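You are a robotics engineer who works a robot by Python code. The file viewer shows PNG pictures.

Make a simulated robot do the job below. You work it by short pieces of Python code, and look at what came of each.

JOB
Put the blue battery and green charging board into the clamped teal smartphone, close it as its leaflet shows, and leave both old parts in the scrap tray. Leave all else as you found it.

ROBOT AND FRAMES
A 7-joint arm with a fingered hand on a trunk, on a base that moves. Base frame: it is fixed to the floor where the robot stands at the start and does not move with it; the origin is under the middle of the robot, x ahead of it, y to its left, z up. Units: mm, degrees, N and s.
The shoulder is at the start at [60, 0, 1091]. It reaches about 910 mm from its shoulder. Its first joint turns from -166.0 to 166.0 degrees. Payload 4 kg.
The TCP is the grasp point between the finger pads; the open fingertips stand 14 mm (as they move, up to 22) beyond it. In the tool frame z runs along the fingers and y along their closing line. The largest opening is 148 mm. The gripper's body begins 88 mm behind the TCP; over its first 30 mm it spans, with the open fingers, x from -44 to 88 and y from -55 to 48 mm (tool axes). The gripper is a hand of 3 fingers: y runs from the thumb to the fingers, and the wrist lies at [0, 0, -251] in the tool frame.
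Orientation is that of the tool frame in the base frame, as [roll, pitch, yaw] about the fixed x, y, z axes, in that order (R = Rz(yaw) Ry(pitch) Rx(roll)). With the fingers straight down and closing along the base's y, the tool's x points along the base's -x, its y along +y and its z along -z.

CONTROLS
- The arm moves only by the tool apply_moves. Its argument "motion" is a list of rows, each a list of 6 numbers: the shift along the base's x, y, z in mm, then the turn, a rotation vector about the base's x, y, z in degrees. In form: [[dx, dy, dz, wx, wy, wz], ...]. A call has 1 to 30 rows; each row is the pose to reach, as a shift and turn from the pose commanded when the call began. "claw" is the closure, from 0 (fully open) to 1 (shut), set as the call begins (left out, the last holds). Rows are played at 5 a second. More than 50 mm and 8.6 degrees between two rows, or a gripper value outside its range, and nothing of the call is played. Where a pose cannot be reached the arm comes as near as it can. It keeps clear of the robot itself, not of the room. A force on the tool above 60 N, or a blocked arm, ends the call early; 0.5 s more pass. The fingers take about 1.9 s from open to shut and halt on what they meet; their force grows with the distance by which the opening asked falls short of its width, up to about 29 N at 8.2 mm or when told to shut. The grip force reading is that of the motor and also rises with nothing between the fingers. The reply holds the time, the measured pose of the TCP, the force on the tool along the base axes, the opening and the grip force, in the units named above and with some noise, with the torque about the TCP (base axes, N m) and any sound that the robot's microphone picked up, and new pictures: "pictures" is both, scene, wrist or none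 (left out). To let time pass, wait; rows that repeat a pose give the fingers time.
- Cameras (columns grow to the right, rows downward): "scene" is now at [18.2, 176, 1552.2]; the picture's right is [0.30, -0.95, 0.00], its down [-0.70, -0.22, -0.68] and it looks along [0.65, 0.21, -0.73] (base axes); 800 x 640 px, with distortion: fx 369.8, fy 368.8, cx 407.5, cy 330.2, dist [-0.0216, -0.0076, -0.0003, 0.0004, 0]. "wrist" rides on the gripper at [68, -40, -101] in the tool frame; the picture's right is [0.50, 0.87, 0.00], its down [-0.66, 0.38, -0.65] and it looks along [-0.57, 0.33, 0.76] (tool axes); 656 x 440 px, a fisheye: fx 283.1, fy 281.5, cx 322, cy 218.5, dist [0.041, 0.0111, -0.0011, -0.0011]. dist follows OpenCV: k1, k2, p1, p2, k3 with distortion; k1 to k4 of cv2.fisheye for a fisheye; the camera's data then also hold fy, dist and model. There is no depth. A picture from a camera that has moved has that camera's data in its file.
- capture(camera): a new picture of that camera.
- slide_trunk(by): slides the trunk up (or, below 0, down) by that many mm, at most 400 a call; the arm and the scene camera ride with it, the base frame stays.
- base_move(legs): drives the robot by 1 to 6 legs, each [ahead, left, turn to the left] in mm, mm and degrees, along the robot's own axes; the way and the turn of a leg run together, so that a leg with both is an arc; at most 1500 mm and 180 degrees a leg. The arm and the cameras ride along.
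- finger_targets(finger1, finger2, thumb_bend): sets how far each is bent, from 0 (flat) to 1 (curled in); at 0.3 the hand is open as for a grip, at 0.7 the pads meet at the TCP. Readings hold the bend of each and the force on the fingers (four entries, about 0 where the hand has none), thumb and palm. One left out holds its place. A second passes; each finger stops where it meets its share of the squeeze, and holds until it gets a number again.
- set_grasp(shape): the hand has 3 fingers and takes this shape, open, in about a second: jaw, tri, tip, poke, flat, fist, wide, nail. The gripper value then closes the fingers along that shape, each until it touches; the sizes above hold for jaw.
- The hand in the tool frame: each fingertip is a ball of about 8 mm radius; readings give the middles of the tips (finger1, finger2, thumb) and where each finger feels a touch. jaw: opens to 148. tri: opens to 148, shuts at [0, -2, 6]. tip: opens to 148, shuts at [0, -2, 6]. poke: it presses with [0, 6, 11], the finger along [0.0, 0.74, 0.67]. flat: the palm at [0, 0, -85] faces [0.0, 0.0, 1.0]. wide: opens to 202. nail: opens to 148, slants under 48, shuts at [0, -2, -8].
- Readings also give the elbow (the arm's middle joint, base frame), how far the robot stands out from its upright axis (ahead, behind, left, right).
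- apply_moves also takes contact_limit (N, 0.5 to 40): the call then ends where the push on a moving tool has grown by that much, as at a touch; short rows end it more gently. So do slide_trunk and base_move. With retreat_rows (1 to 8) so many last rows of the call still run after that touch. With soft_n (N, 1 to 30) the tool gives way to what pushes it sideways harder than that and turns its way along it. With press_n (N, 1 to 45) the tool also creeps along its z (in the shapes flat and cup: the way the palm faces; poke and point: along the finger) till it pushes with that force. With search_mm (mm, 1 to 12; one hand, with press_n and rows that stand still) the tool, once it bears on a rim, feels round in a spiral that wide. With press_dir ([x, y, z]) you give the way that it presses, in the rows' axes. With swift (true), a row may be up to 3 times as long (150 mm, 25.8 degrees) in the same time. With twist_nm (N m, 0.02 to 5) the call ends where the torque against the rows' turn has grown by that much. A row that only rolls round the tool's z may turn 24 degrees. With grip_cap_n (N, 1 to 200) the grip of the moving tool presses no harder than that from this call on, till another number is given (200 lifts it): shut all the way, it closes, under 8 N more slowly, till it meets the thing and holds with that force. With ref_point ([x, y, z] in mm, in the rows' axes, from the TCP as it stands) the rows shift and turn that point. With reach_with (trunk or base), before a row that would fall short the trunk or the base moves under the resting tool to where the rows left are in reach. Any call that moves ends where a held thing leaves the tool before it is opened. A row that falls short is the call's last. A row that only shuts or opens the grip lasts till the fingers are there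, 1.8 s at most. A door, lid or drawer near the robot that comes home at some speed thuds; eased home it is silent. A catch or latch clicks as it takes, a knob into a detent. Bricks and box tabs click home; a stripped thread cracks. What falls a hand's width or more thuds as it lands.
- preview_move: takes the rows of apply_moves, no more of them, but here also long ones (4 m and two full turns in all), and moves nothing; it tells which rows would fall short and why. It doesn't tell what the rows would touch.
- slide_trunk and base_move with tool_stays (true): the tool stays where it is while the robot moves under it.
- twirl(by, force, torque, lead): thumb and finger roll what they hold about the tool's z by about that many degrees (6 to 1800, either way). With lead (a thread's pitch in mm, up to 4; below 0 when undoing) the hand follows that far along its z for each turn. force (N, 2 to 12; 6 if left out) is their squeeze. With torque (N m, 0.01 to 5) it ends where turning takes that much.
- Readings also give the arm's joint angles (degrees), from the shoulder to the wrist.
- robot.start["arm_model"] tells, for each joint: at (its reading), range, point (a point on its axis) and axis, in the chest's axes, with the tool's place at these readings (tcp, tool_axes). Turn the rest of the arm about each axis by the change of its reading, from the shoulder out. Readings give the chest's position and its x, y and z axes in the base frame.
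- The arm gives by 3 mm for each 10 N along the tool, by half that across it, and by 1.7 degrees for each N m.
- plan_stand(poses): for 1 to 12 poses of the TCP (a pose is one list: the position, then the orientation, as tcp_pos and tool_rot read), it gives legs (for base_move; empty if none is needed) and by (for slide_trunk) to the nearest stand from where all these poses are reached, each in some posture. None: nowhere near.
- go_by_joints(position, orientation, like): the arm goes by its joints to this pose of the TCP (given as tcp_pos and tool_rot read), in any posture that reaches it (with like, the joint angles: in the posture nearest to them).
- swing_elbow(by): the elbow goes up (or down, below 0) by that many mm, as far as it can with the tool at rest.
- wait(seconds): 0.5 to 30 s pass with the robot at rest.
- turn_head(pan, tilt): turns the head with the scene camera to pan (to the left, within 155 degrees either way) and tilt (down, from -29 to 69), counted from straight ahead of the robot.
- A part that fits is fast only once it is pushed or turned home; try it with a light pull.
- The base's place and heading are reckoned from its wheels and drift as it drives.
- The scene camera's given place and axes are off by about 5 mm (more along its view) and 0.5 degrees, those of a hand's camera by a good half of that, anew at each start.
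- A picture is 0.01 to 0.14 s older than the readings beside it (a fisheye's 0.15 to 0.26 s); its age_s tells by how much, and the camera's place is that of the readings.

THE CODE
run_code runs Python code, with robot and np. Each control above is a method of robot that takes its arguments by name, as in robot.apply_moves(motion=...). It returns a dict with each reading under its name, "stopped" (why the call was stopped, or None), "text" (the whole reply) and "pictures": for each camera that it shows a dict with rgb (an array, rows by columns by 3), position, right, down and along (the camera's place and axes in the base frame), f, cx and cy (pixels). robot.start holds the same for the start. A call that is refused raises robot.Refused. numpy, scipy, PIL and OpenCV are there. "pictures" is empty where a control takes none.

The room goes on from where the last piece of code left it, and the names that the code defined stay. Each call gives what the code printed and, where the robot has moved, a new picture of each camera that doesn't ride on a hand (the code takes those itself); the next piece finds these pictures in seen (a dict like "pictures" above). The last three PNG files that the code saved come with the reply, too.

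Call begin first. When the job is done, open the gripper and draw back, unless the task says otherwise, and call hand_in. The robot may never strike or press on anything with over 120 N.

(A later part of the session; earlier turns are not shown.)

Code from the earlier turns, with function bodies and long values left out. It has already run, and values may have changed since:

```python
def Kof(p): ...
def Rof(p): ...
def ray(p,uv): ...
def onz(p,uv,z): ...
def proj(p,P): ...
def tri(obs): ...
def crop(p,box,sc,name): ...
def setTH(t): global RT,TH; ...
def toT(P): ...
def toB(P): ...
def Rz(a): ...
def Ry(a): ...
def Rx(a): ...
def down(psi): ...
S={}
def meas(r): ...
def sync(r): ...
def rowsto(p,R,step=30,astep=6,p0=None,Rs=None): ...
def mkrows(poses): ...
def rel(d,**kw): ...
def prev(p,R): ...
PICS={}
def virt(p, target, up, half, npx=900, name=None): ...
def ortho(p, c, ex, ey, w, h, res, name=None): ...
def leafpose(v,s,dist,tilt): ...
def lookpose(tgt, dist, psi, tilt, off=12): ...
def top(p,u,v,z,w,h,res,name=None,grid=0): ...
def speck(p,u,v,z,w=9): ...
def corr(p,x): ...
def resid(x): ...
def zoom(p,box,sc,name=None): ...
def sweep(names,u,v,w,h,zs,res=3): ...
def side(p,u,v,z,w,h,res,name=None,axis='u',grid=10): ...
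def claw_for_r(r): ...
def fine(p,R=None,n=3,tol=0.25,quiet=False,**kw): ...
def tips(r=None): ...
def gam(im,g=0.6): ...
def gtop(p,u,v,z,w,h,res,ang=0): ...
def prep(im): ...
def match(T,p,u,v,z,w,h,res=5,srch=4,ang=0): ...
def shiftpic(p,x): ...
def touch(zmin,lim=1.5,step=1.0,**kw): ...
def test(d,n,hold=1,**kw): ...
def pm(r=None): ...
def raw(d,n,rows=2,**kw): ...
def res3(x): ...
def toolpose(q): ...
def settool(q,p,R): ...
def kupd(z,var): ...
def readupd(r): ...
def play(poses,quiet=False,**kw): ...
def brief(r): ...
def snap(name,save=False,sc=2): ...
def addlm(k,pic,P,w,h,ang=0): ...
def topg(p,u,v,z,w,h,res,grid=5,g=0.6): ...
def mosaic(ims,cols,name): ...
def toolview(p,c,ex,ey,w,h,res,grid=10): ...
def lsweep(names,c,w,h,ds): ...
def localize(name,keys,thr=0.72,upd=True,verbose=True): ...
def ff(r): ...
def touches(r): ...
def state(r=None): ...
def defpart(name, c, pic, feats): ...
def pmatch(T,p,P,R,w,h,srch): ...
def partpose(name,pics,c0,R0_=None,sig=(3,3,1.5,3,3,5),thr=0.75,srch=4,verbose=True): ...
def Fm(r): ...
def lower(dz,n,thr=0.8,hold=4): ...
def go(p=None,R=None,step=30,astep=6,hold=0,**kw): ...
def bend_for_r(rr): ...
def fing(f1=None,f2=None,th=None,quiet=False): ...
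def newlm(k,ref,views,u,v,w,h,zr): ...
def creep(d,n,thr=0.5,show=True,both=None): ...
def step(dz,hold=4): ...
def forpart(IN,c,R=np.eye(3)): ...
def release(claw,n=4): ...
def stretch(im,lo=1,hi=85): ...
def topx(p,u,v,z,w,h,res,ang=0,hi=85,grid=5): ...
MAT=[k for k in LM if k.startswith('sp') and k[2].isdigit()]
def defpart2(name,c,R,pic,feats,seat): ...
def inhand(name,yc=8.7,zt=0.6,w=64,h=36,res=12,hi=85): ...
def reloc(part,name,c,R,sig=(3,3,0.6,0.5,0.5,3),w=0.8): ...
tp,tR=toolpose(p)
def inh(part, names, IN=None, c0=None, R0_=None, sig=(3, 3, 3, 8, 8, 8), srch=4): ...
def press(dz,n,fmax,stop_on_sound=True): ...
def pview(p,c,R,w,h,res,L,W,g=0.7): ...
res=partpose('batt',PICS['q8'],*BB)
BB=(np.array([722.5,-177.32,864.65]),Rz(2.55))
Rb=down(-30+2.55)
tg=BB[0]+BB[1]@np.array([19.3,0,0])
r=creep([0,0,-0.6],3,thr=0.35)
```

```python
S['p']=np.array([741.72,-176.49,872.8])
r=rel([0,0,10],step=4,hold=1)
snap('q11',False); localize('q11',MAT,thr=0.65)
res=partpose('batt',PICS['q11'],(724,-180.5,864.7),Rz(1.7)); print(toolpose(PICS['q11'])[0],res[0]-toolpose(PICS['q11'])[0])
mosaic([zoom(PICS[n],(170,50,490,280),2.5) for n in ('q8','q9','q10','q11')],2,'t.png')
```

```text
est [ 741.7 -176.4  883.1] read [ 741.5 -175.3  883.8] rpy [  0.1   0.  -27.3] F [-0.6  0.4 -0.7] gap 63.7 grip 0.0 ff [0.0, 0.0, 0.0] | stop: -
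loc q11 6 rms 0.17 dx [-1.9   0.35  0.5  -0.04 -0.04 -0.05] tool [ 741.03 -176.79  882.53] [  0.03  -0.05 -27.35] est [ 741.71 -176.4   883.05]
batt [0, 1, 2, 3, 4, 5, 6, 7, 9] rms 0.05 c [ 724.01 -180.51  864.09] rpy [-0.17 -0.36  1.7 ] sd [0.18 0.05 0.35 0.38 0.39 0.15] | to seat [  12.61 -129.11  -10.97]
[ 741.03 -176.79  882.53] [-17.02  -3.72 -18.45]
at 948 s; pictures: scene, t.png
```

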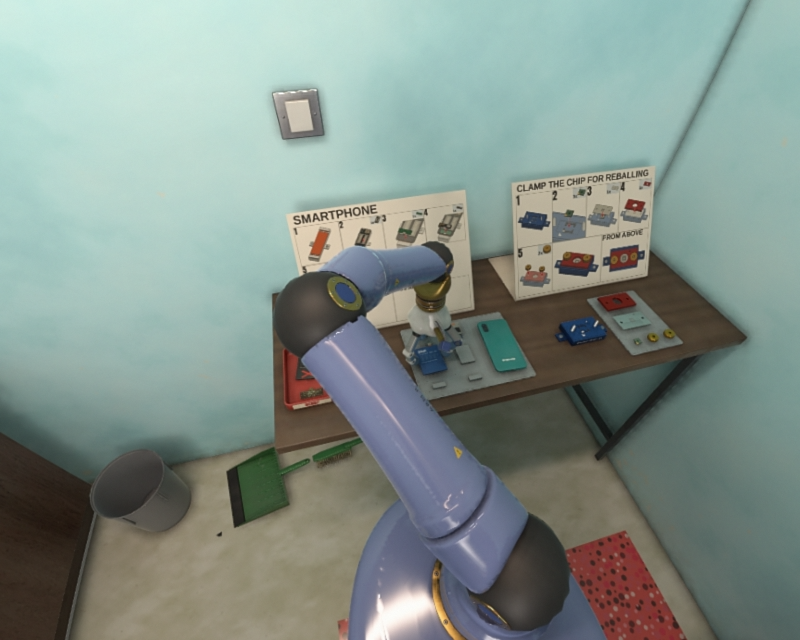

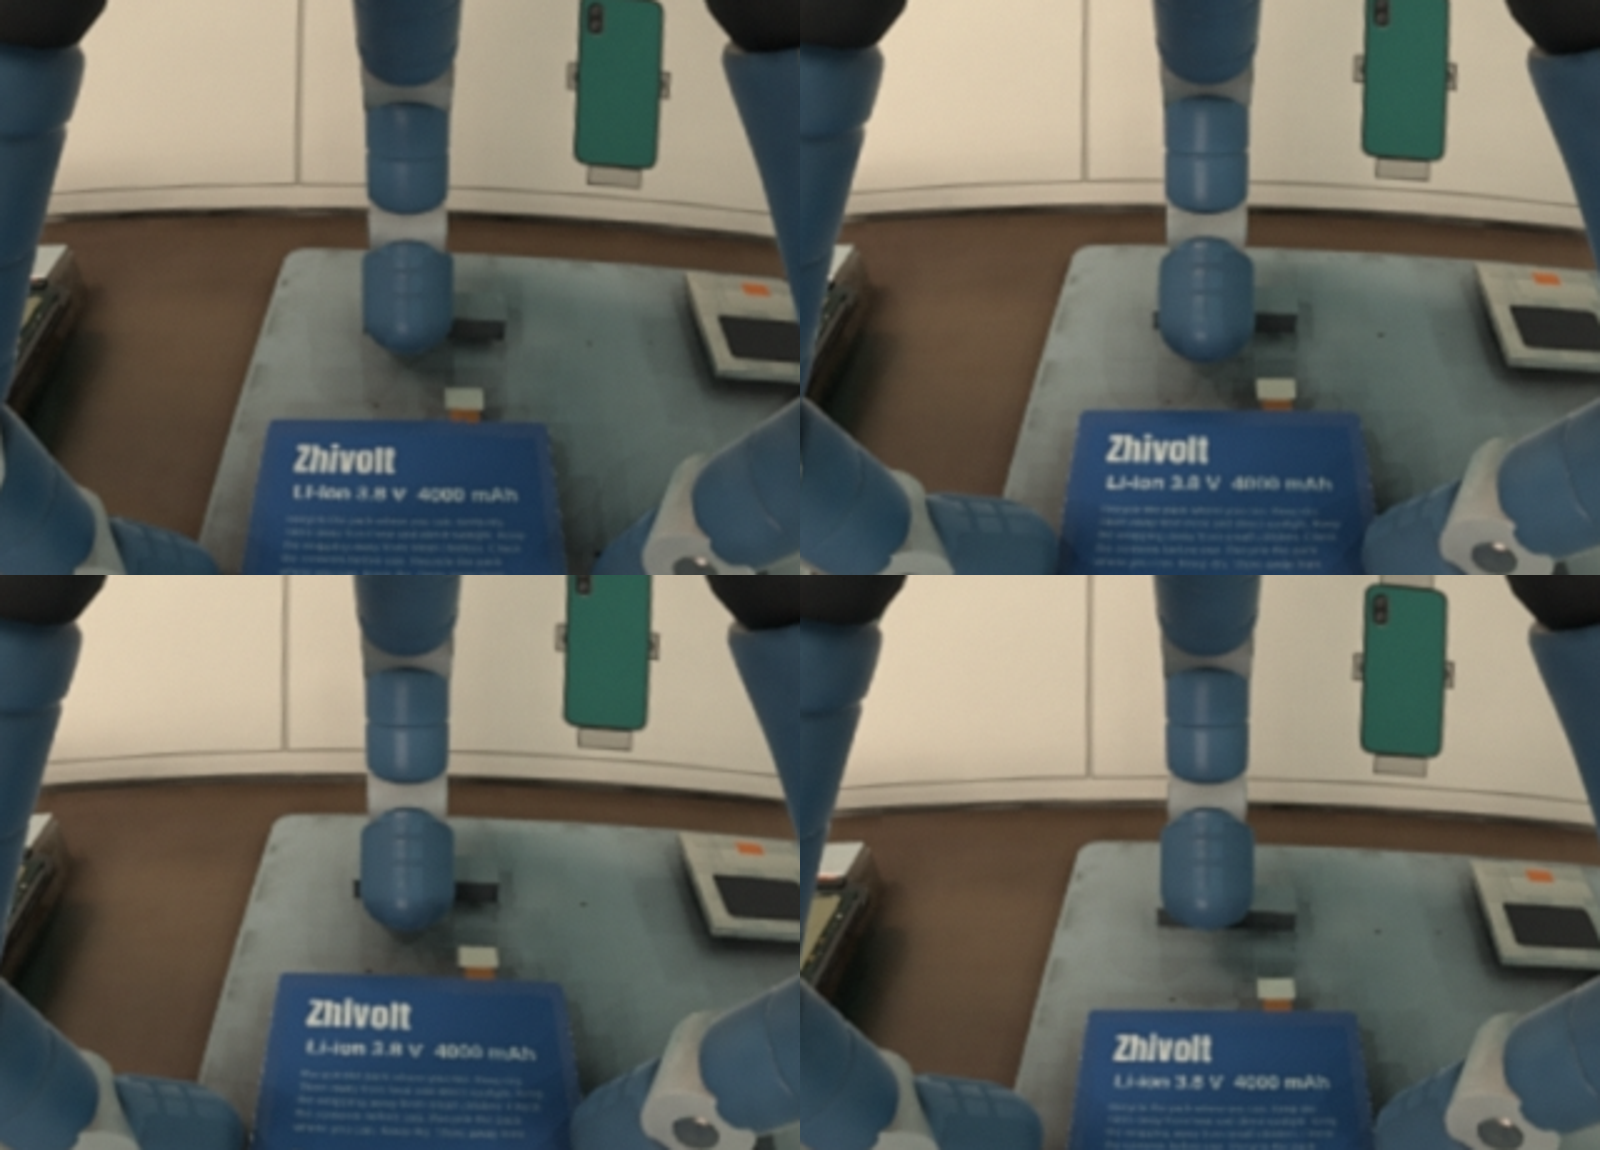

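```python
BB=(np.array([723.8,-180.5,864.6]),Rz(1.7)); Rb=down(-30+1.7)
tg=BB[0]+BB[1]@np.array([19.3,0,0])
r=go([tg[0],tg[1],876],Rb,hold=2)
snap('q12',False); reloc('batt','q12',*BB)
r=go([tg[0],tg[1],873.5],Rb,hold=1)
r=creep([0,0,-0.6],4,thr=0.35); state(r)
snap('q13',True); res=partpose('batt',PICS['q13'],*BB); tp,tR=toolpose(PICS['q13']); print(BB[1].T@(res[0]-tp))
```

```text
est [ 743.1 -179.9  876. ] read [ 743.7 -179.2  875.8] rpy [  0.    0.1 -28.3] F [ 0.1 -0.4 -0. ] gap 63.7 grip 0.1 ff [0.1, 0.0, 0.0] | stop: -
batt [0, 1, 2, 3, 4, 5, 6, 7, 9] rms 0.09 c [ 724.9  -179.29  864.36] rpy [ 0.12 -0.14  1.69] sd [0.16 0.05 0.3  0.32 0.3  0.14] | to seat [  13.5  -127.89  -10.7 ]
 tool by part [ 742.74 -179.88  876.34] est [ 743.12 -179.89  875.98]
est [ 743.1 -179.9  873.5] read [ 744.3 -179.6  873.2] rpy [  0.1   0.1 -28.3] F [-0.2 -0.2 -0.3] gap 63.7 grip 0.1 ff [0.0, 0.1, 0.1] | stop: -
[ 743.15 -179.91  872.87] [0.1 0.  0. ] [-0.1  0.5 -0.2] None 
[ 743.19 -179.89  872.28] [0.5 0.  0. ] [-0.5  0.1  0.5] [[723.0, -150.1, 866.5], None, None] 
 tips [[721.4, -146.3, 869.9], [783.2, -179.3, 870.2], [723.8, -215.7, 870.4]] 
 touch [[723.0, -150.1, 866.5], None, None] tool tips [[35.1, 19.3, 2.4], [-34.9, 19.5, 2.1], [0.1, -40.7, 1.9]]
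batt [0, 1, 2, 3, 4, 5, 6, 7, 9] rms 0.09 c [ 723.91 -180.5   864.77] rpy [-0.39 -0.19  1.66] sd [0.19 0.04 0.34 0.35 0.37 0.14] | to seat [  12.51 -129.1   -10.29]
[-19.03   0.5   -7.32]
at 952 s; pictures: scene, q13.png
```

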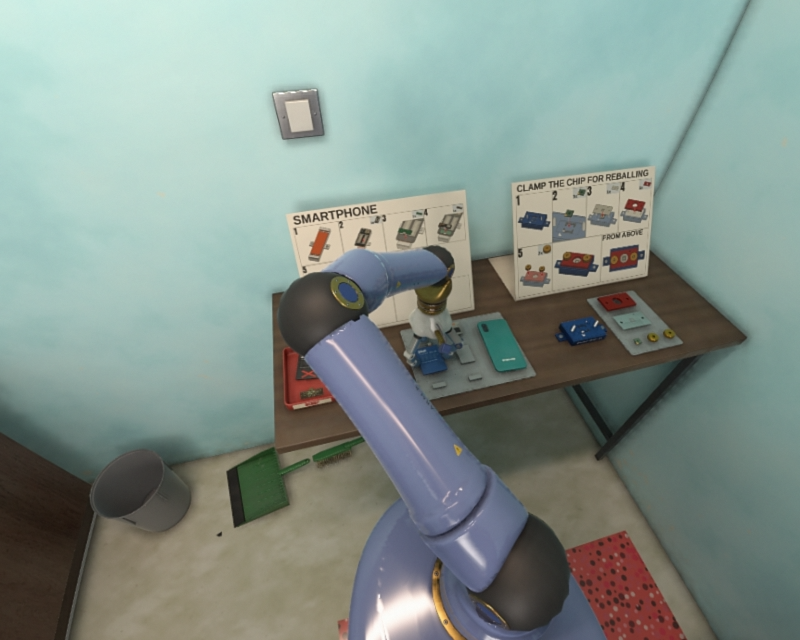

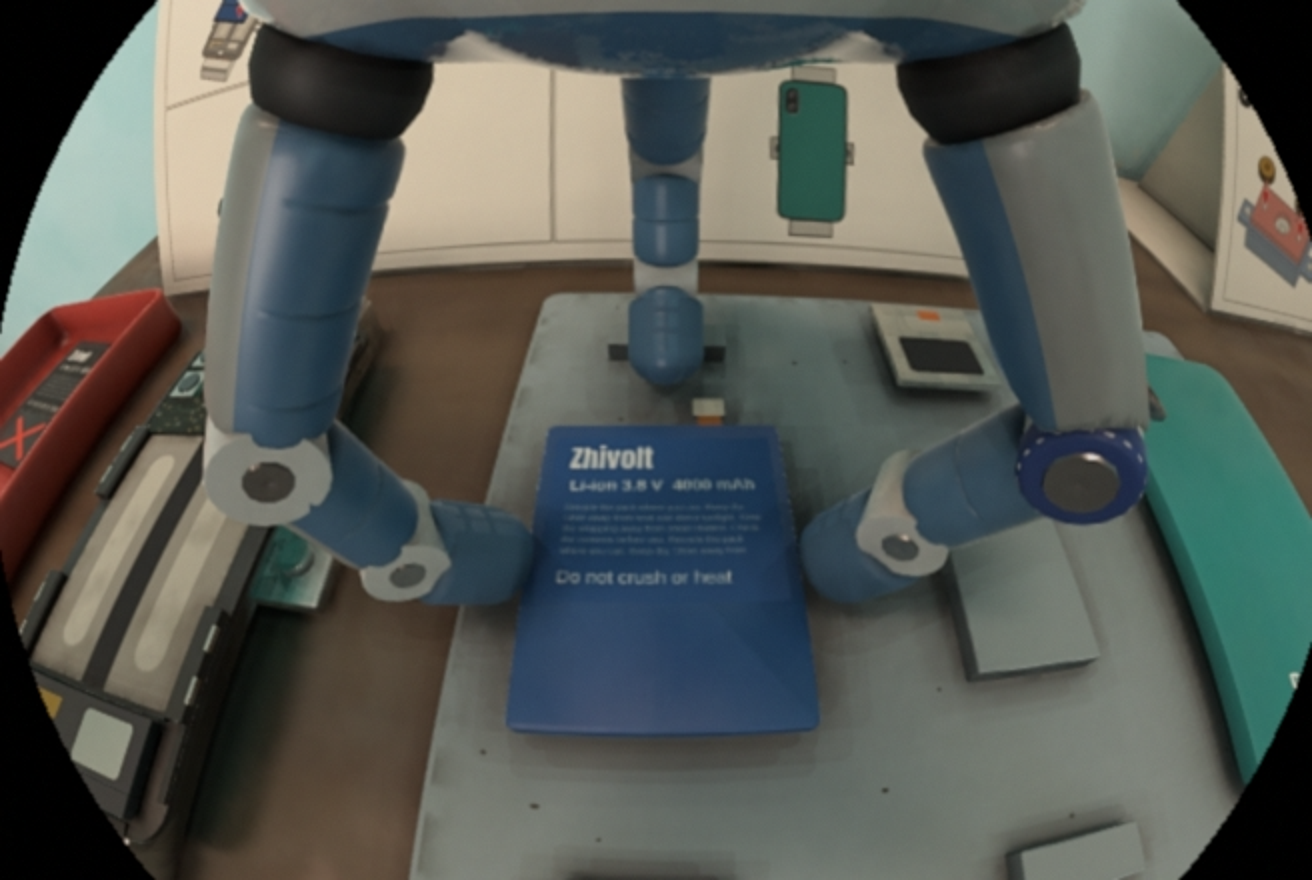

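```python
r=rel([0,0.6,0],hold=1)
r=creep([0,0,-0.4],2,thr=0.9)
r=go(claw=claw_for_r(35),grip_cap_n=6,hold=10); state(r)
r=robot.wait(seconds=1); S['r']=r; brief(r); state(r)
snap('q14',True); res=partpose('batt',PICS['q14'],*BB,sig=(3,3,3,5,5,5),srch=5); tp,tR=toolpose(PICS['q14'])
if res: IN=(tR.T@(res[0]-tp),tR.T@res[1]); print(BB[1].T@(res[0]-tp))
```

```text
est [ 743.2 -179.3  872.1] read [ 743.9 -179.2  870.7] rpy [  0.1   0.1 -28.3] F [-0.2 -0.5 -0.3] gap 63.7 grip 0.1 ff [0.0, 0.0, 0.2] | stop: -
[ 743.22 -179.29  871.74] [0.2 0.1 0.4] [-0.1 -0.6  0.2] [None, None, [724.2, -208.7, 866.0]] 
[ 743.22 -179.29  871.34] [0.2 0.  0.2] [-0.4 -0.6  0.3] [None, None, [724.9, -208.5, 865.0]] 
est [ 743.3 -179.2  871.3] read [ 744.5 -178.6  871.3] rpy [  0.1   0.1 -28.3] F [-0.2 -0.1  0.5] gap 34.5 grip 5.6 ff [0.0, 0.0, 0.0] | stop: stopped in row 5: the held thing left the tool; the commande
 tips [[728.9, -156.5, 877.7], [771.1, -178.1, 877.2], [728.2, -205.4, 877.1]] 
 touch None tool tips [[23.5, 13.2, -6.4], [-23.9, 14.2, -5.9], [0.9, -30.2, -5.8]]
est [ 743.3 -179.2  871.3] read [ 744.6 -178.6  871.4] rpy [  0.1   0.1 -28.3] F [-0.3  0.  -0.1] gap 53.4 grip 0.1 ff [0.0, 0.0, 0.0] | stop: -
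 tips [[724.3, -150.0, 876.4], [778.0, -178.4, 875.6], [727.1, -210.2, 875.4]] 
 touch None tool tips [[30.6, 16.7, -5.1], [-30.2, 17.2, -4.3], [-0.4, -35.0, -4.1]]
partpose: too few
at 957 s; pictures: scene, q14.png
```

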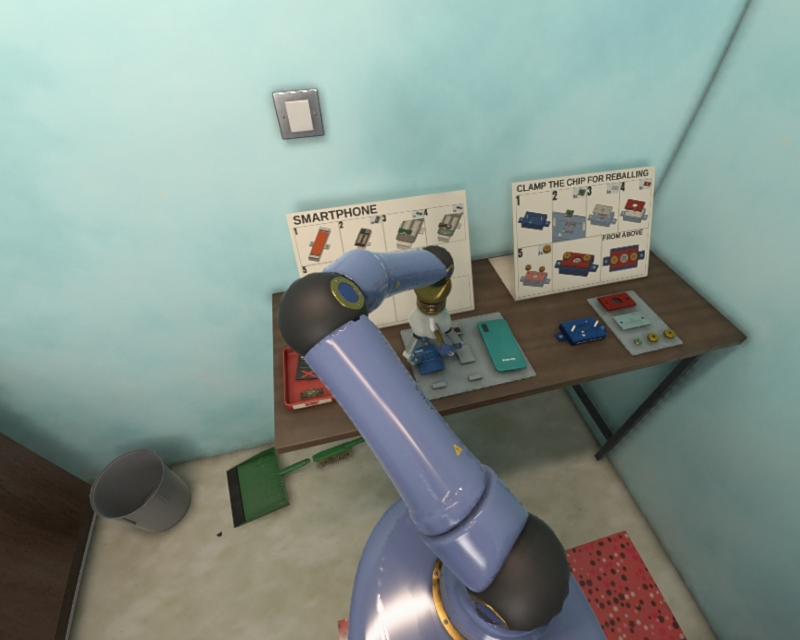

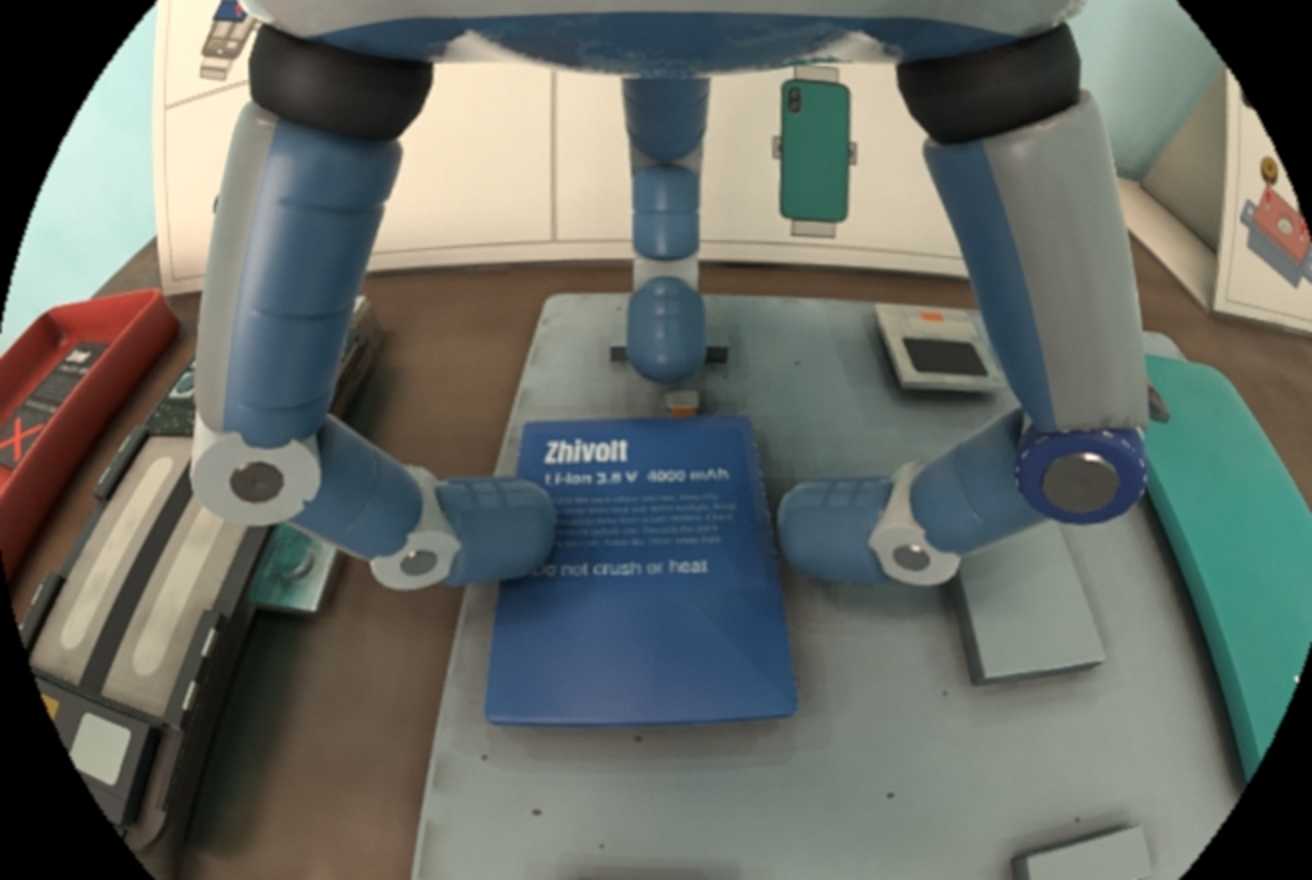

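```python
r=rel([0,0,30],step=8)
r=robot.set_grasp(shape='jaw'); S['r']=r
r=go(claw=claw_for_r(47),hold=8); state(r)
snap('q15',True); localize('q15',MAT,thr=0.65)
res=partpose('batt',PICS['q15'],(725,-174.5,864.6),Rz(2.5),sig=(3,3,0.3,1,1,5),srch=5)
```

```text
est [ 743.4 -179.2  901.2] read [ 744.4 -178.9  900.2] rpy [  0.1   0.  -28.3] F [-0.6 -0.3  0.3] gap 53.6 grip 0.0 ff [0.0, 0.0, 0.1] | stop: -
est [ 743.5 -179.2  901.1] read [ 744.5 -179.   899.8] rpy [  0.1   0.1 -28.3] F [0.  0.  0.2] gap 78.1 grip 0.1 ff [0.0, 0.1, 0.0] | stop: -
 tips [[718.7, -140.0, 895.1], [789.4, -176.6, 894.9], [720.3, -221.4, 895.0]] 
 touch None tool tips [[40.4, 22.8, 6.0], [-39.2, 24.1, 6.2], [0.4, -48.2, 6.1]]
loc q15 7 rms 0.15 dx [-1.46  0.23 -1.43  0.   -0.04  0.  ] tool [ 744.26 -180.06  899.93] [  0.02  -0.01 -28.34] est [ 743.46 -179.2   901.08]
batt [0, 1, 2, 3, 4, 5, 6, 7, 9] rms 0.07 c [ 726.7  -174.4   864.64] rpy [ 0.07 -0.08  3.57] sd [0.12 0.05 0.25 0.43 0.39 0.15] | to seat [  15.3  -123.    -10.42]
at 963 s; pictures: scene, q15.png
```

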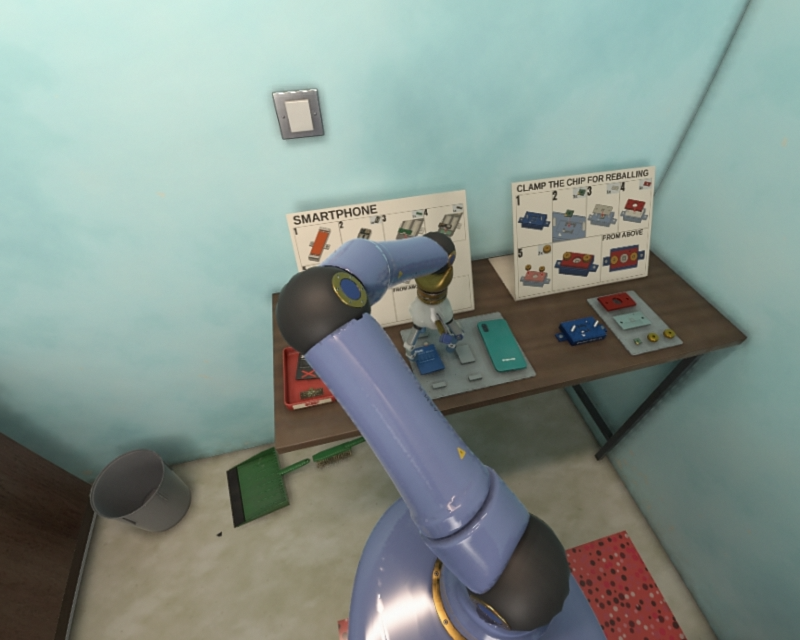

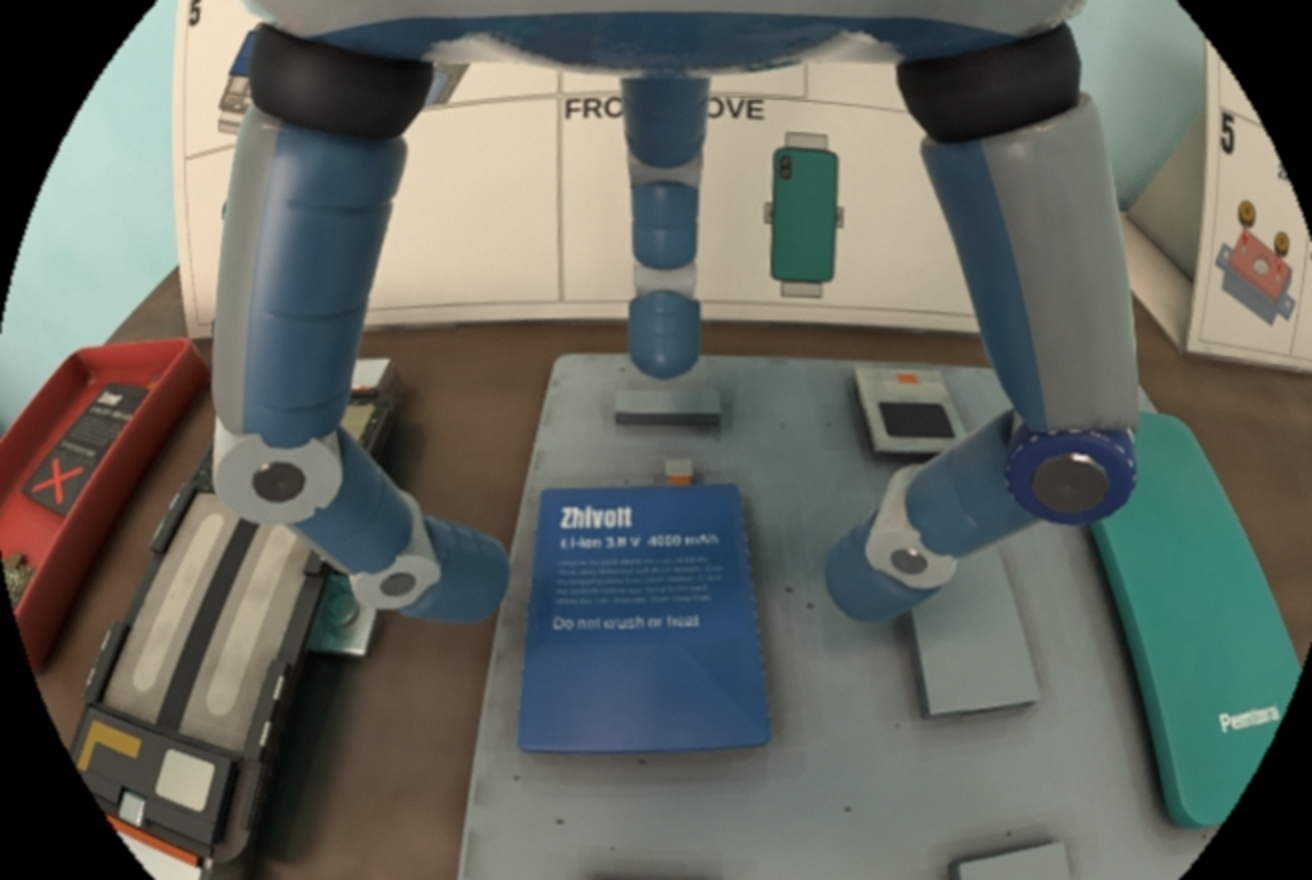

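```python
BB=(np.array([726.7,-174.4,864.64]),Rz(3.57))
Rb=BB[1]@Ry(-7)@down(-30)
rc=42.0
mid=np.array([rc*0.866/2,(rc*0.5-rc)/2,6.1])   # midpoint of finger1 and thumb ball centres in the tool frame
tg=BB[0]+BB[1]@np.array([0.0,0,2.0])-Rb@mid
print(tg)
r=go(tg+[0,0,12],Rb,step=8,hold=2)
snap('q16',False); reloc('batt','q16',*BB)
r=go(tg+[0,0,4],Rb,step=4,hold=1)
r=creep([0,0,-1.3],3,thr=0.35); state(r)
snap('q17',False); reloc('batt','q17',*BB)
r=go(tg,Rb,hold=1); state(r)
r=go(claw=claw_for_r(39),grip_cap_n=5,hold=10); state(r)
r=robot.wait(seconds=1); S['r']=r; brief(r); state(r)
snap('q18',True); res=partpose('batt',PICS['q18'],*BB,sig=(3,3,3,5,5,5),srch=5); tp,tR=toolpose(PICS['q18'])
if res: IN=(tR.T@(res[0]-tp),tR.T@res[1]); print(BB[1].T@(res[0]-tp))
```

```text
[ 746.76 -173.15  875.25]
est [ 746.9 -173.1  887.3] read [ 748.8 -172.2  887.3] rpy [  3.4  -5.9 -26.6] F [ 0.5 -0.2 -0.5] gap 78.2 grip 0.0 ff [0.0, 0.1, 0.1] | stop: -
batt [0, 1, 2, 3, 4, 5, 6, 7] rms 0.08 c [ 727.58 -173.29  864.33] rpy [-0.01  0.32  3.69] sd [0.2  0.05 0.32 0.31 0.31 0.15] | to seat [  16.18 -121.89  -10.73]
 tool by part [ 747.69 -173.04  887.65] est [ 746.87 -173.09  887.26]
est [ 746.7 -173.1  879.2] read [ 746.3 -172.6  878.5] rpy [  3.4  -5.9 -26.6] F [ 0.4  0.4 -0.5] gap 78.2 grip 0.0 ff [0.1, 0.0, 0.0] | stop: -
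[ 746.69 -173.17  877.93] [0.  0.  0.1] [-0.1  0.  -0.3] None 
[ 746.74 -173.2   876.62] [0. 0. 0.] [ 0.   0.1 -0.1] None 
[ 746.75 -173.22  875.31] [0.  0.1 0.1] [ 0.2 -0.2  0. ] None 
 tips [[721.6, -134.8, 866.5], [793.0, -169.1, 874.8], [726.8, -214.6, 866.3]] 
 touch None tool tips [[40.4, 22.8, 6.0], [-39.2, 24.1, 6.2], [0.2, -46.4, 6.2]]
batt [0, 1, 2, 3, 4, 5, 6, 7] rms 0.06 c [ 727.39 -174.3   864.95] rpy [-0.02 -0.01  3.66] sd [0.2  0.05 0.29 0.26 0.26 0.14] | to seat [  15.99 -122.9   -10.11]
 tool by part [ 746.41 -174.07  875.45] est [ 746.75 -173.22  875.31]
est [ 746.8 -173.1  875.3] read [ 746.8 -173.1  875.2] rpy [  3.5  -5.8 -26.6] F [ 0.2  0.1 -0.4] gap 78.2 grip 0.1 ff [0.1, 0.0, 0.0] | stop: -
 tips [[721.6, -134.7, 866.4], [793.0, -169.0, 874.7], [726.9, -214.5, 866.2]] 
 touch None tool tips [[40.4, 22.8, 6.0], [-39.2, 24.1, 6.2], [0.2, -46.4, 6.2]]
est [ 746.8 -173.1  875.3] read [ 746.8 -173.   875.4] rpy [  3.5  -5.8 -26.6] F [0.2 0.  0.3] gap 62.2 grip 1.7 ff [2.6, 0.0, 2.5] | stop: -
 tips [[726.5, -138.3, 867.4], [783.3, -170.3, 873.4], [729.8, -209.3, 866.6]] 
 touch [[725.6, -145.0, 864.6], None, [729.8, -202.7, 864.5]] tool tips [[34.4, 21.8, 5.6], [-31.0, 18.5, 6.3], [-0.1, -40.4, 6.2]]
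est [ 746.8 -173.1  875.3] read [ 746.8 -173.1  875.4] rpy [  3.2  -5.8 -26.5] F [0.2 0.  1.1] gap 62.7 grip 2.3 ff [2.2, 0.0, 2.4] | stop: -
 tips [[726.5, -138.3, 867.4], [783.6, -170.9, 874.2], [729.8, -209.3, 866.6]] 
 touch [[725.7, -145.6, 864.4], None, [728.8, -202.7, 865.0]] tool tips [[34.4, 21.8, 5.6], [-31.7, 18.2, 5.5], [-0.1, -40.4, 6.2]]
batt [0, 1, 2, 3, 4, 5, 6, 7] rms 0.1 c [ 728.79 -173.21  864.68] rpy [0.01 0.05 2.79] sd [0.23 0.05 0.32 0.38 0.34 0.14] | to seat [  17.39 -121.81  -10.38]
[-18.53   0.15 -10.76]
at 974 s; pictures: scene, q18.png
```

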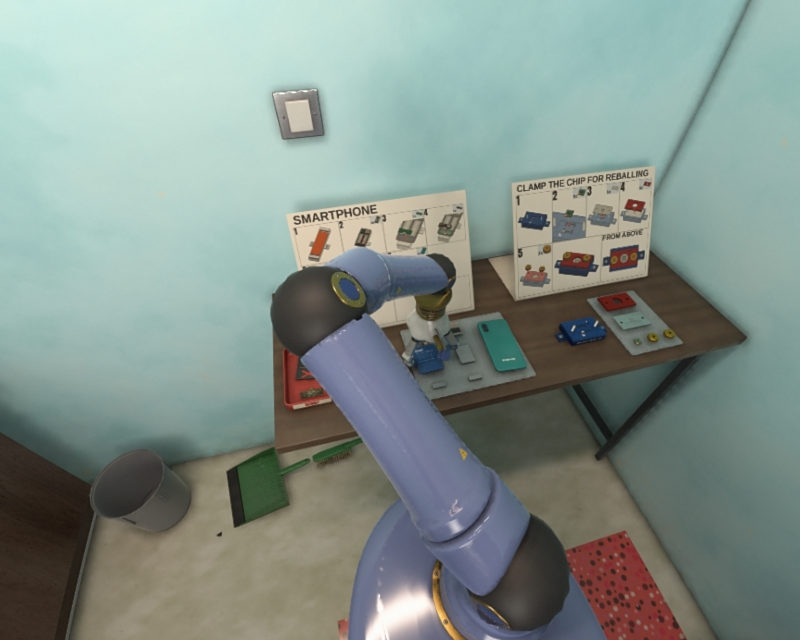

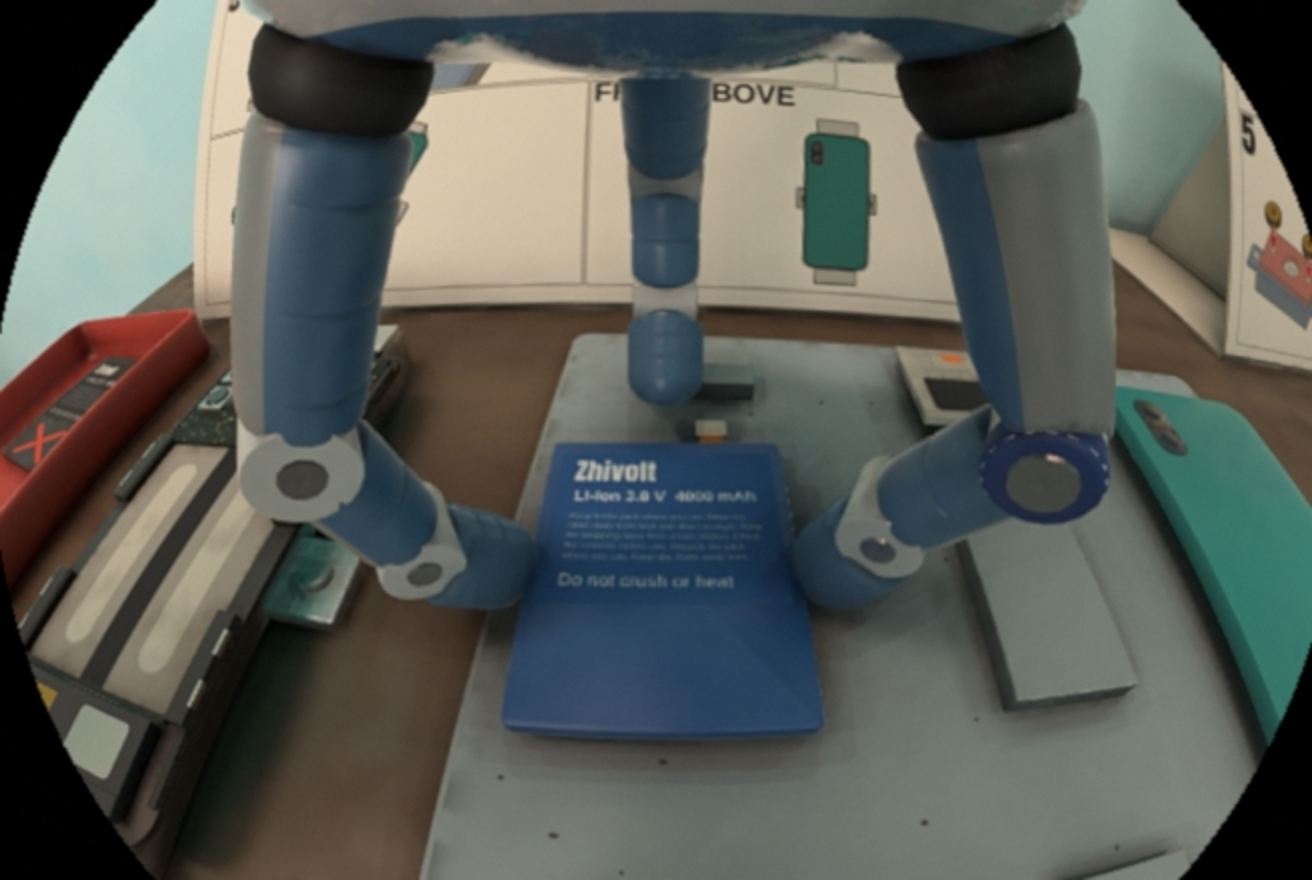

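```python
r=go(claw=claw_for_r(36),grip_cap_n=5,hold=8); state(r)
r=robot.wait(seconds=1); S['r']=r; brief(r); state(r)
for dz in (0.8,1.0,1.5):
    r,h,st=step(dz)
snap('q19',True); IN=inh('batt',['q19'],IN,srch=5)
```

```text
est [ 746.7 -173.1  875.2] read [ 746.6 -173.   875.7] rpy [  3.4  -5.8 -26.7] F [-0.6  0.1  1.6] gap 60.0 grip 5.0 ff [6.2, 0.0, 5.9] | stop: -
 tips [[726.5, -139.8, 867.5], [777.5, -171.4, 875.1], [729.7, -207.6, 866.7]] 
 touch [[726.8, -145.2, 864.7], None, [729.1, -202.9, 865.0]] tool tips [[33.7, 20.4, 5.5], [-26.6, 15.1, 3.9], [0.7, -38.9, 6.2]]
est [ 746.7 -173.1  875.2] read [ 746.6 -173.   875.7] rpy [  3.4  -5.8 -26.7] F [-0.5  0.1  2. ] gap 60.0 grip 5.6 ff [6.3, 0.1, 6.0] | stop: -
 tips [[726.5, -139.8, 867.5], [777.5, -171.4, 875.1], [729.7, -207.6, 866.7]] 
 touch [[727.5, -145.5, 864.9], None, [729.5, -203.1, 864.4]] tool tips [[33.7, 20.4, 5.5], [-26.6, 15.1, 3.9], [0.7, -38.9, 6.2]]
[ 746.74 -173.13  876.  ] [5.8 0.  5.7] g 4.6 F [-0.4 -0.3  1.5] [[727.5, -145.2, 865.8], None, [728.9, -203.7, 865.9]] [5.5 3.9 6.2] [] 
[ 746.72 -173.14  877.  ] [4.8 0.  4.6] g 5.1 F [ 0.1  0.3 -0.2] [[726.0, -145.5, 865.4], None, [729.4, -203.3, 865.5]] [5.5 3.9 6.2] [] 
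[ 746.69 -173.03  878.47] [4.6 0.1 4.2] g 5.4 F [-0.1  0.1  0.7] [[726.5, -143.7, 861.0], None, [731.1, -200.3, 869.2]] [5.2 3.9 5.1] [] 
batt [0, 1, 2, 3, 4, 5, 6, 7] rms 0.07 c [ 729.78 -172.36  865.47] rpy [-4.6   0.04  1.94] sd [0.27 0.06 0.38 0.33 0.33 0.15] | to seat [  18.38 -120.96   -9.59]
  in hand [16.71 -7.66 10.85]
at 980 s; pictures: scene, q19.png
```

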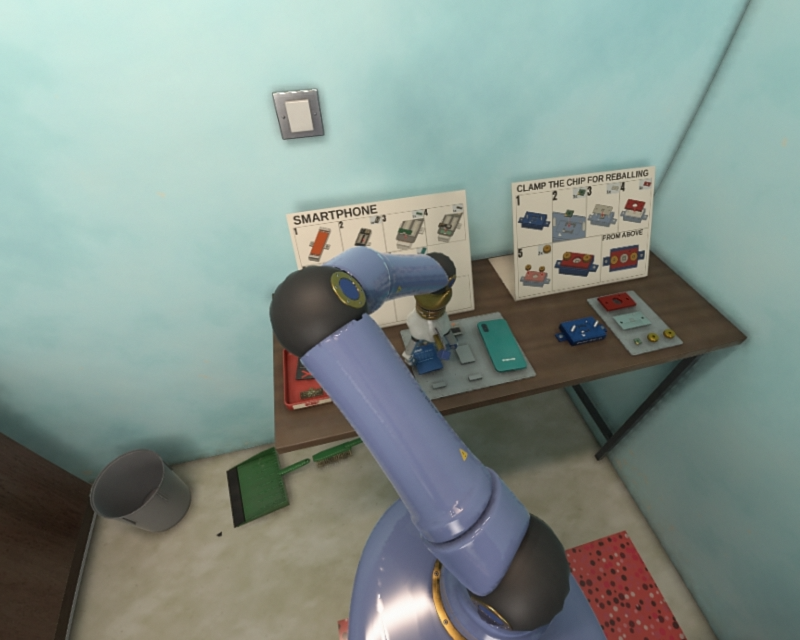

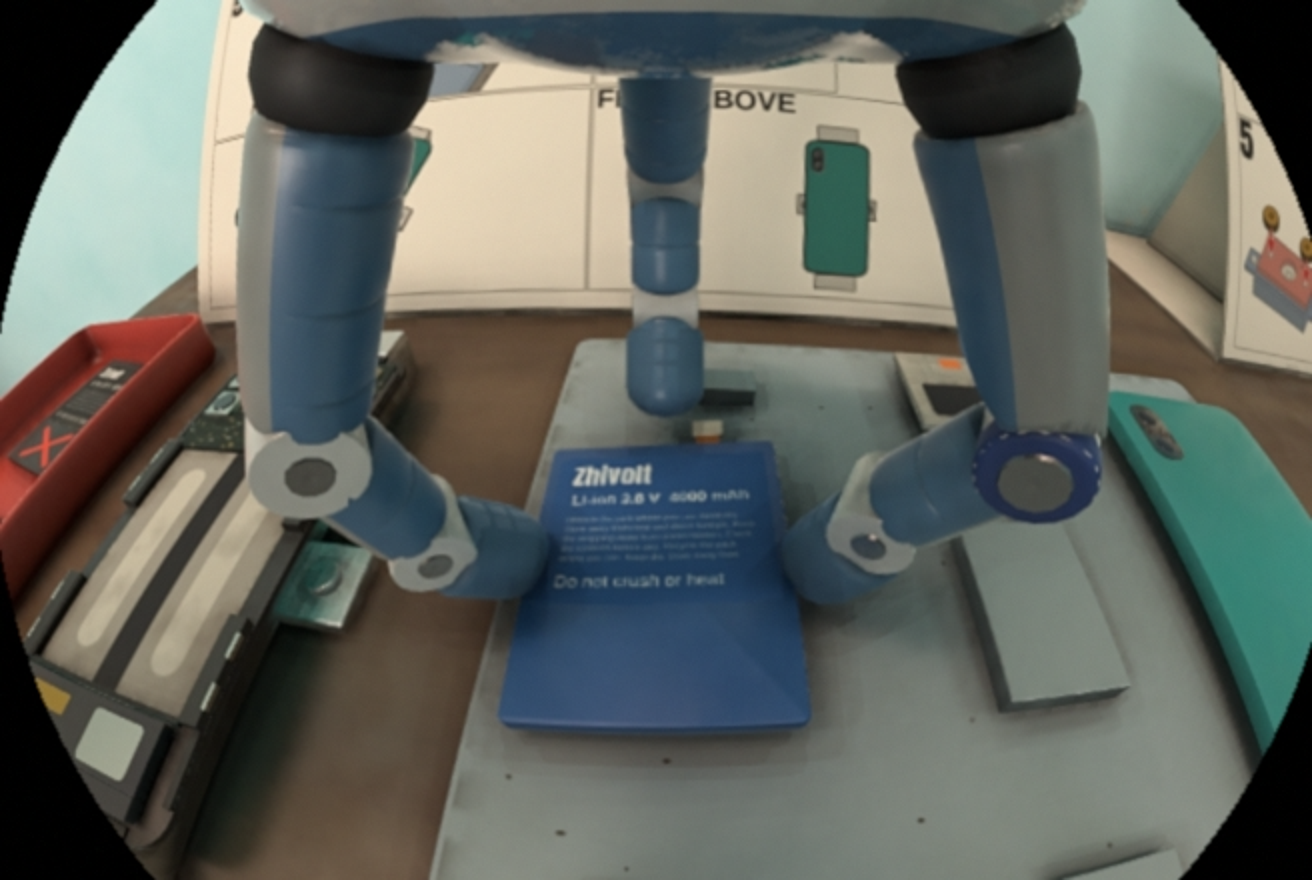

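```python
r,h,st=step(-0.8)
r=release(claw_for_r(46))
r=rel([0,0,9],step=3,hold=1)
snap('q20',True); localize('q20',MAT,thr=0.65)
res=partpose('batt',PICS['q20'],(729.5,-172.5,864.6),Rz(2),sig=(3,3,0.3,1,1,5),srch=5)
```

```text
[ 746.69 -173.03  877.67] [5.5 0.  4.6] g 5.2 F [0.2 0.4 1.3] [[725.1, -143.9, 860.9], None, [730.9, -201.5, 867.7]] [5.8 3.9 5.8] [] 
est [ 746.7 -172.9  877.7] read [ 746.2 -171.4  877.6] rpy [  3.3  -5.9 -26.6] F [0.1 0.1 0.3] gap 75.9 grip 0.0 ff [0.0, 0.0, 0.0] | stop: -
 tips [[722.3, -134.9, 868.8], [791.7, -169.6, 878.5], [727.4, -214.1, 869.7]] 
 touch None tool tips [[39.5, 22.7, 6.1], [-38.7, 22.9, 4.7], [-0.4, -45.9, 5.2]]
est [ 746.6 -172.9  886.6] read [ 746.  -173.1  885.9] rpy [  3.3  -5.9 -26.6] F [ 0.   0.9 -0.2] gap 75.9 grip 0.1 ff [0.0, 0.0, 0.0] | stop: -
loc q20 5 rms 0.53 dx [ 0.21  0.29 -0.92  0.01 -0.09 -0.02] tool [ 745.54 -173.07  886.21] [  3.46  -5.96 -26.59] est [ 746.61 -172.93  886.61]
batt [0, 1, 2, 3, 4, 5, 6, 7] rms 0.06 c [ 728.14 -171.86  864.59] rpy [0.09 0.02 2.48] sd [0.16 0.05 0.23 0.34 0.28 0.15] | to seat [  16.74 -120.46  -10.47]
at 985 s; pictures: scene, q20.png
```

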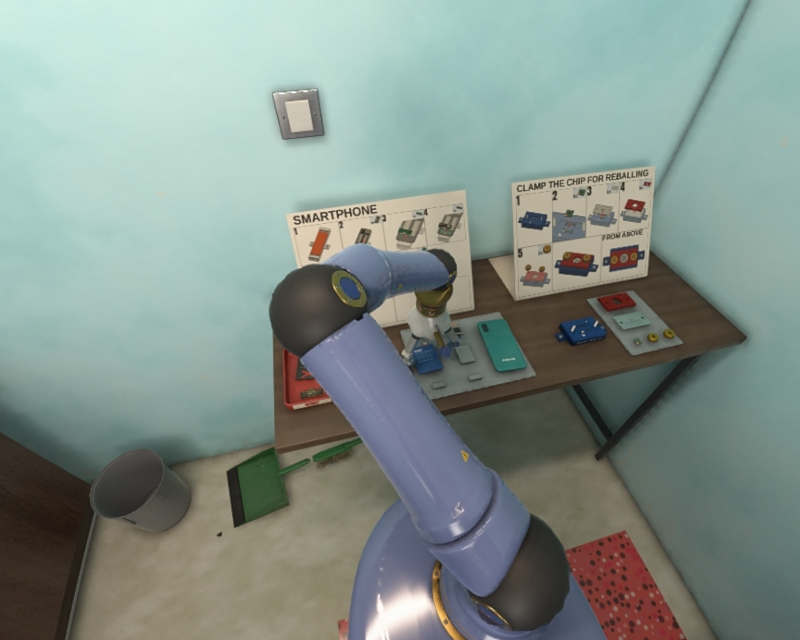

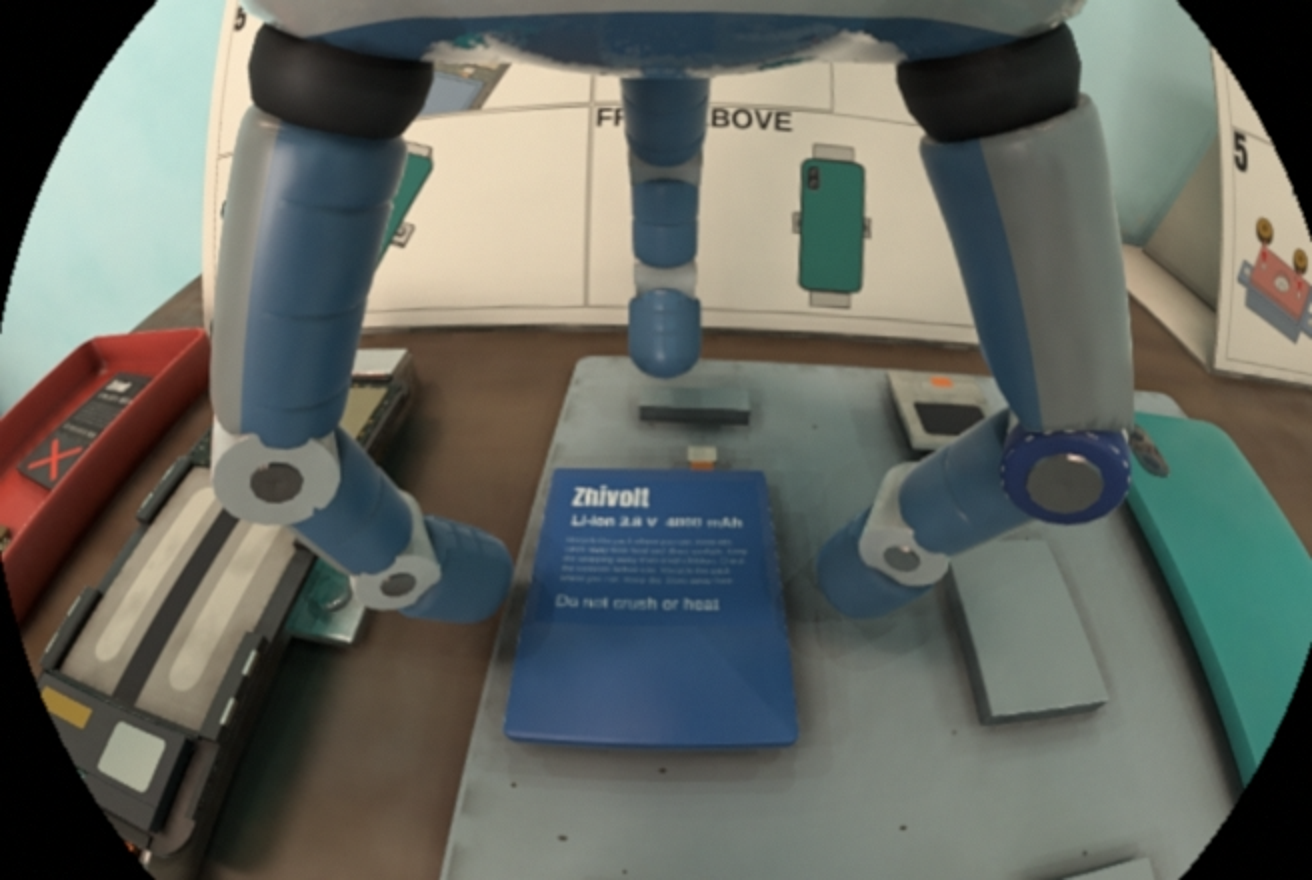

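```python
BB=(np.array([728.14,-171.86,864.6]),Rz(2.48))
Rb=BB[1]@Ry(-7)@down(-30)
tg=BB[0]+BB[1]@np.array([19.5,0,14.9])
r=go(tg+[0,0,3],Rb,step=4,hold=2)
snap('q21',False); reloc('batt','q21',*BB)
r=go(tg,Rb,hold=2); state(r)
r=go(claw=claw_for_r(36.5),grip_cap_n=4,hold=10); state(r)
r=robot.wait(seconds=1); S['r']=r; brief(r); state(r)
snap('q22',True); res=partpose('batt',PICS['q22'],*BB,sig=(3,3,3,5,5,5),srch=5); tp,tR=toolpose(PICS['q22'])
if res: IN=(tR.T@(res[0]-tp),tR.T@res[1]); print(BB[1].T@(res[0]-tp))
```

```text
est [ 747.6 -171.   882.5] read [ 748.1 -171.1  882.6] rpy [  3.4  -6.3 -27.5] F [ 0.5  0.1 -0.6] gap 75.9 grip 0.1 ff [0.0, 0.0, 0.1] | stop: -
batt [0, 1, 2, 3, 4, 5, 6, 7] rms 0.08 c [ 728.43 -171.54  864.24] rpy [0.04 0.12 2.41] sd [0.2  0.05 0.3  0.3  0.28 0.14] | to seat [  17.03 -120.14  -10.82]
 tool by part [ 748.53 -171.53  882.34] est [ 747.65 -171.02  882.51]
est [ 747.6 -171.   879.5] read [ 747.5 -170.   880.4] rpy [  3.4  -6.3 -27.5] F [0.3 0.2 0.2] gap 75.9 grip 0.1 ff [0.0, 0.1, 0.1] | stop: -
 tips [[724.0, -132.5, 870.7], [792.8, -168.5, 880.4], [727.6, -211.8, 871.6]] 
 touch None tool tips [[39.5, 22.7, 6.1], [-38.7, 22.9, 4.7], [-0.4, -45.9, 5.2]]
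est [ 747.6 -170.9  879.6] read [ 747.5 -170.   880.7] rpy [  3.4  -6.3 -27.5] F [ 0.1 -0.   1. ] gap 55.5 grip 0.1 ff [0.8, 0.0, 1.0] | stop: -
 tips [[728.8, -140.8, 870.9], [785.3, -169.5, 878.1], [732.5, -200.6, 872.1]] 
 touch [[729.3, -143.6, 863.3], None, [729.4, -201.7, 863.2]] tool tips [[31.4, 17.6, 6.5], [-32.4, 18.4, 6.1], [0.4, -33.7, 5.5]]
est [ 747.6 -170.9  879.6] read [ 747.5 -170.   880.7] rpy [  3.5  -6.3 -27.4] F [0.1 0.1 0.5] gap 55.7 grip 1.0 ff [0.7, 0.0, 0.7] | stop: -
 tips [[728.8, -140.8, 870.9], [785.3, -169.5, 878.1], [732.5, -200.6, 872.1]] 
 touch [[728.9, -142.5, 863.6], None, [730.2, -201.4, 863.0]] tool tips [[31.4, 17.6, 6.5], [-32.4, 18.4, 6.1], [0.4, -33.7, 5.5]]
batt [0, 1, 2, 3, 4, 5, 6, 7] rms 0.08 c [ 730.57 -172.92  864.78] rpy [-0.01 -0.18  1.36] sd [0.26 0.05 0.38 0.36 0.36 0.15] | to seat [  19.17 -121.52  -10.28]
[-18.2   -0.76 -16.24]
at 992 s; pictures: scene, q22.png
```

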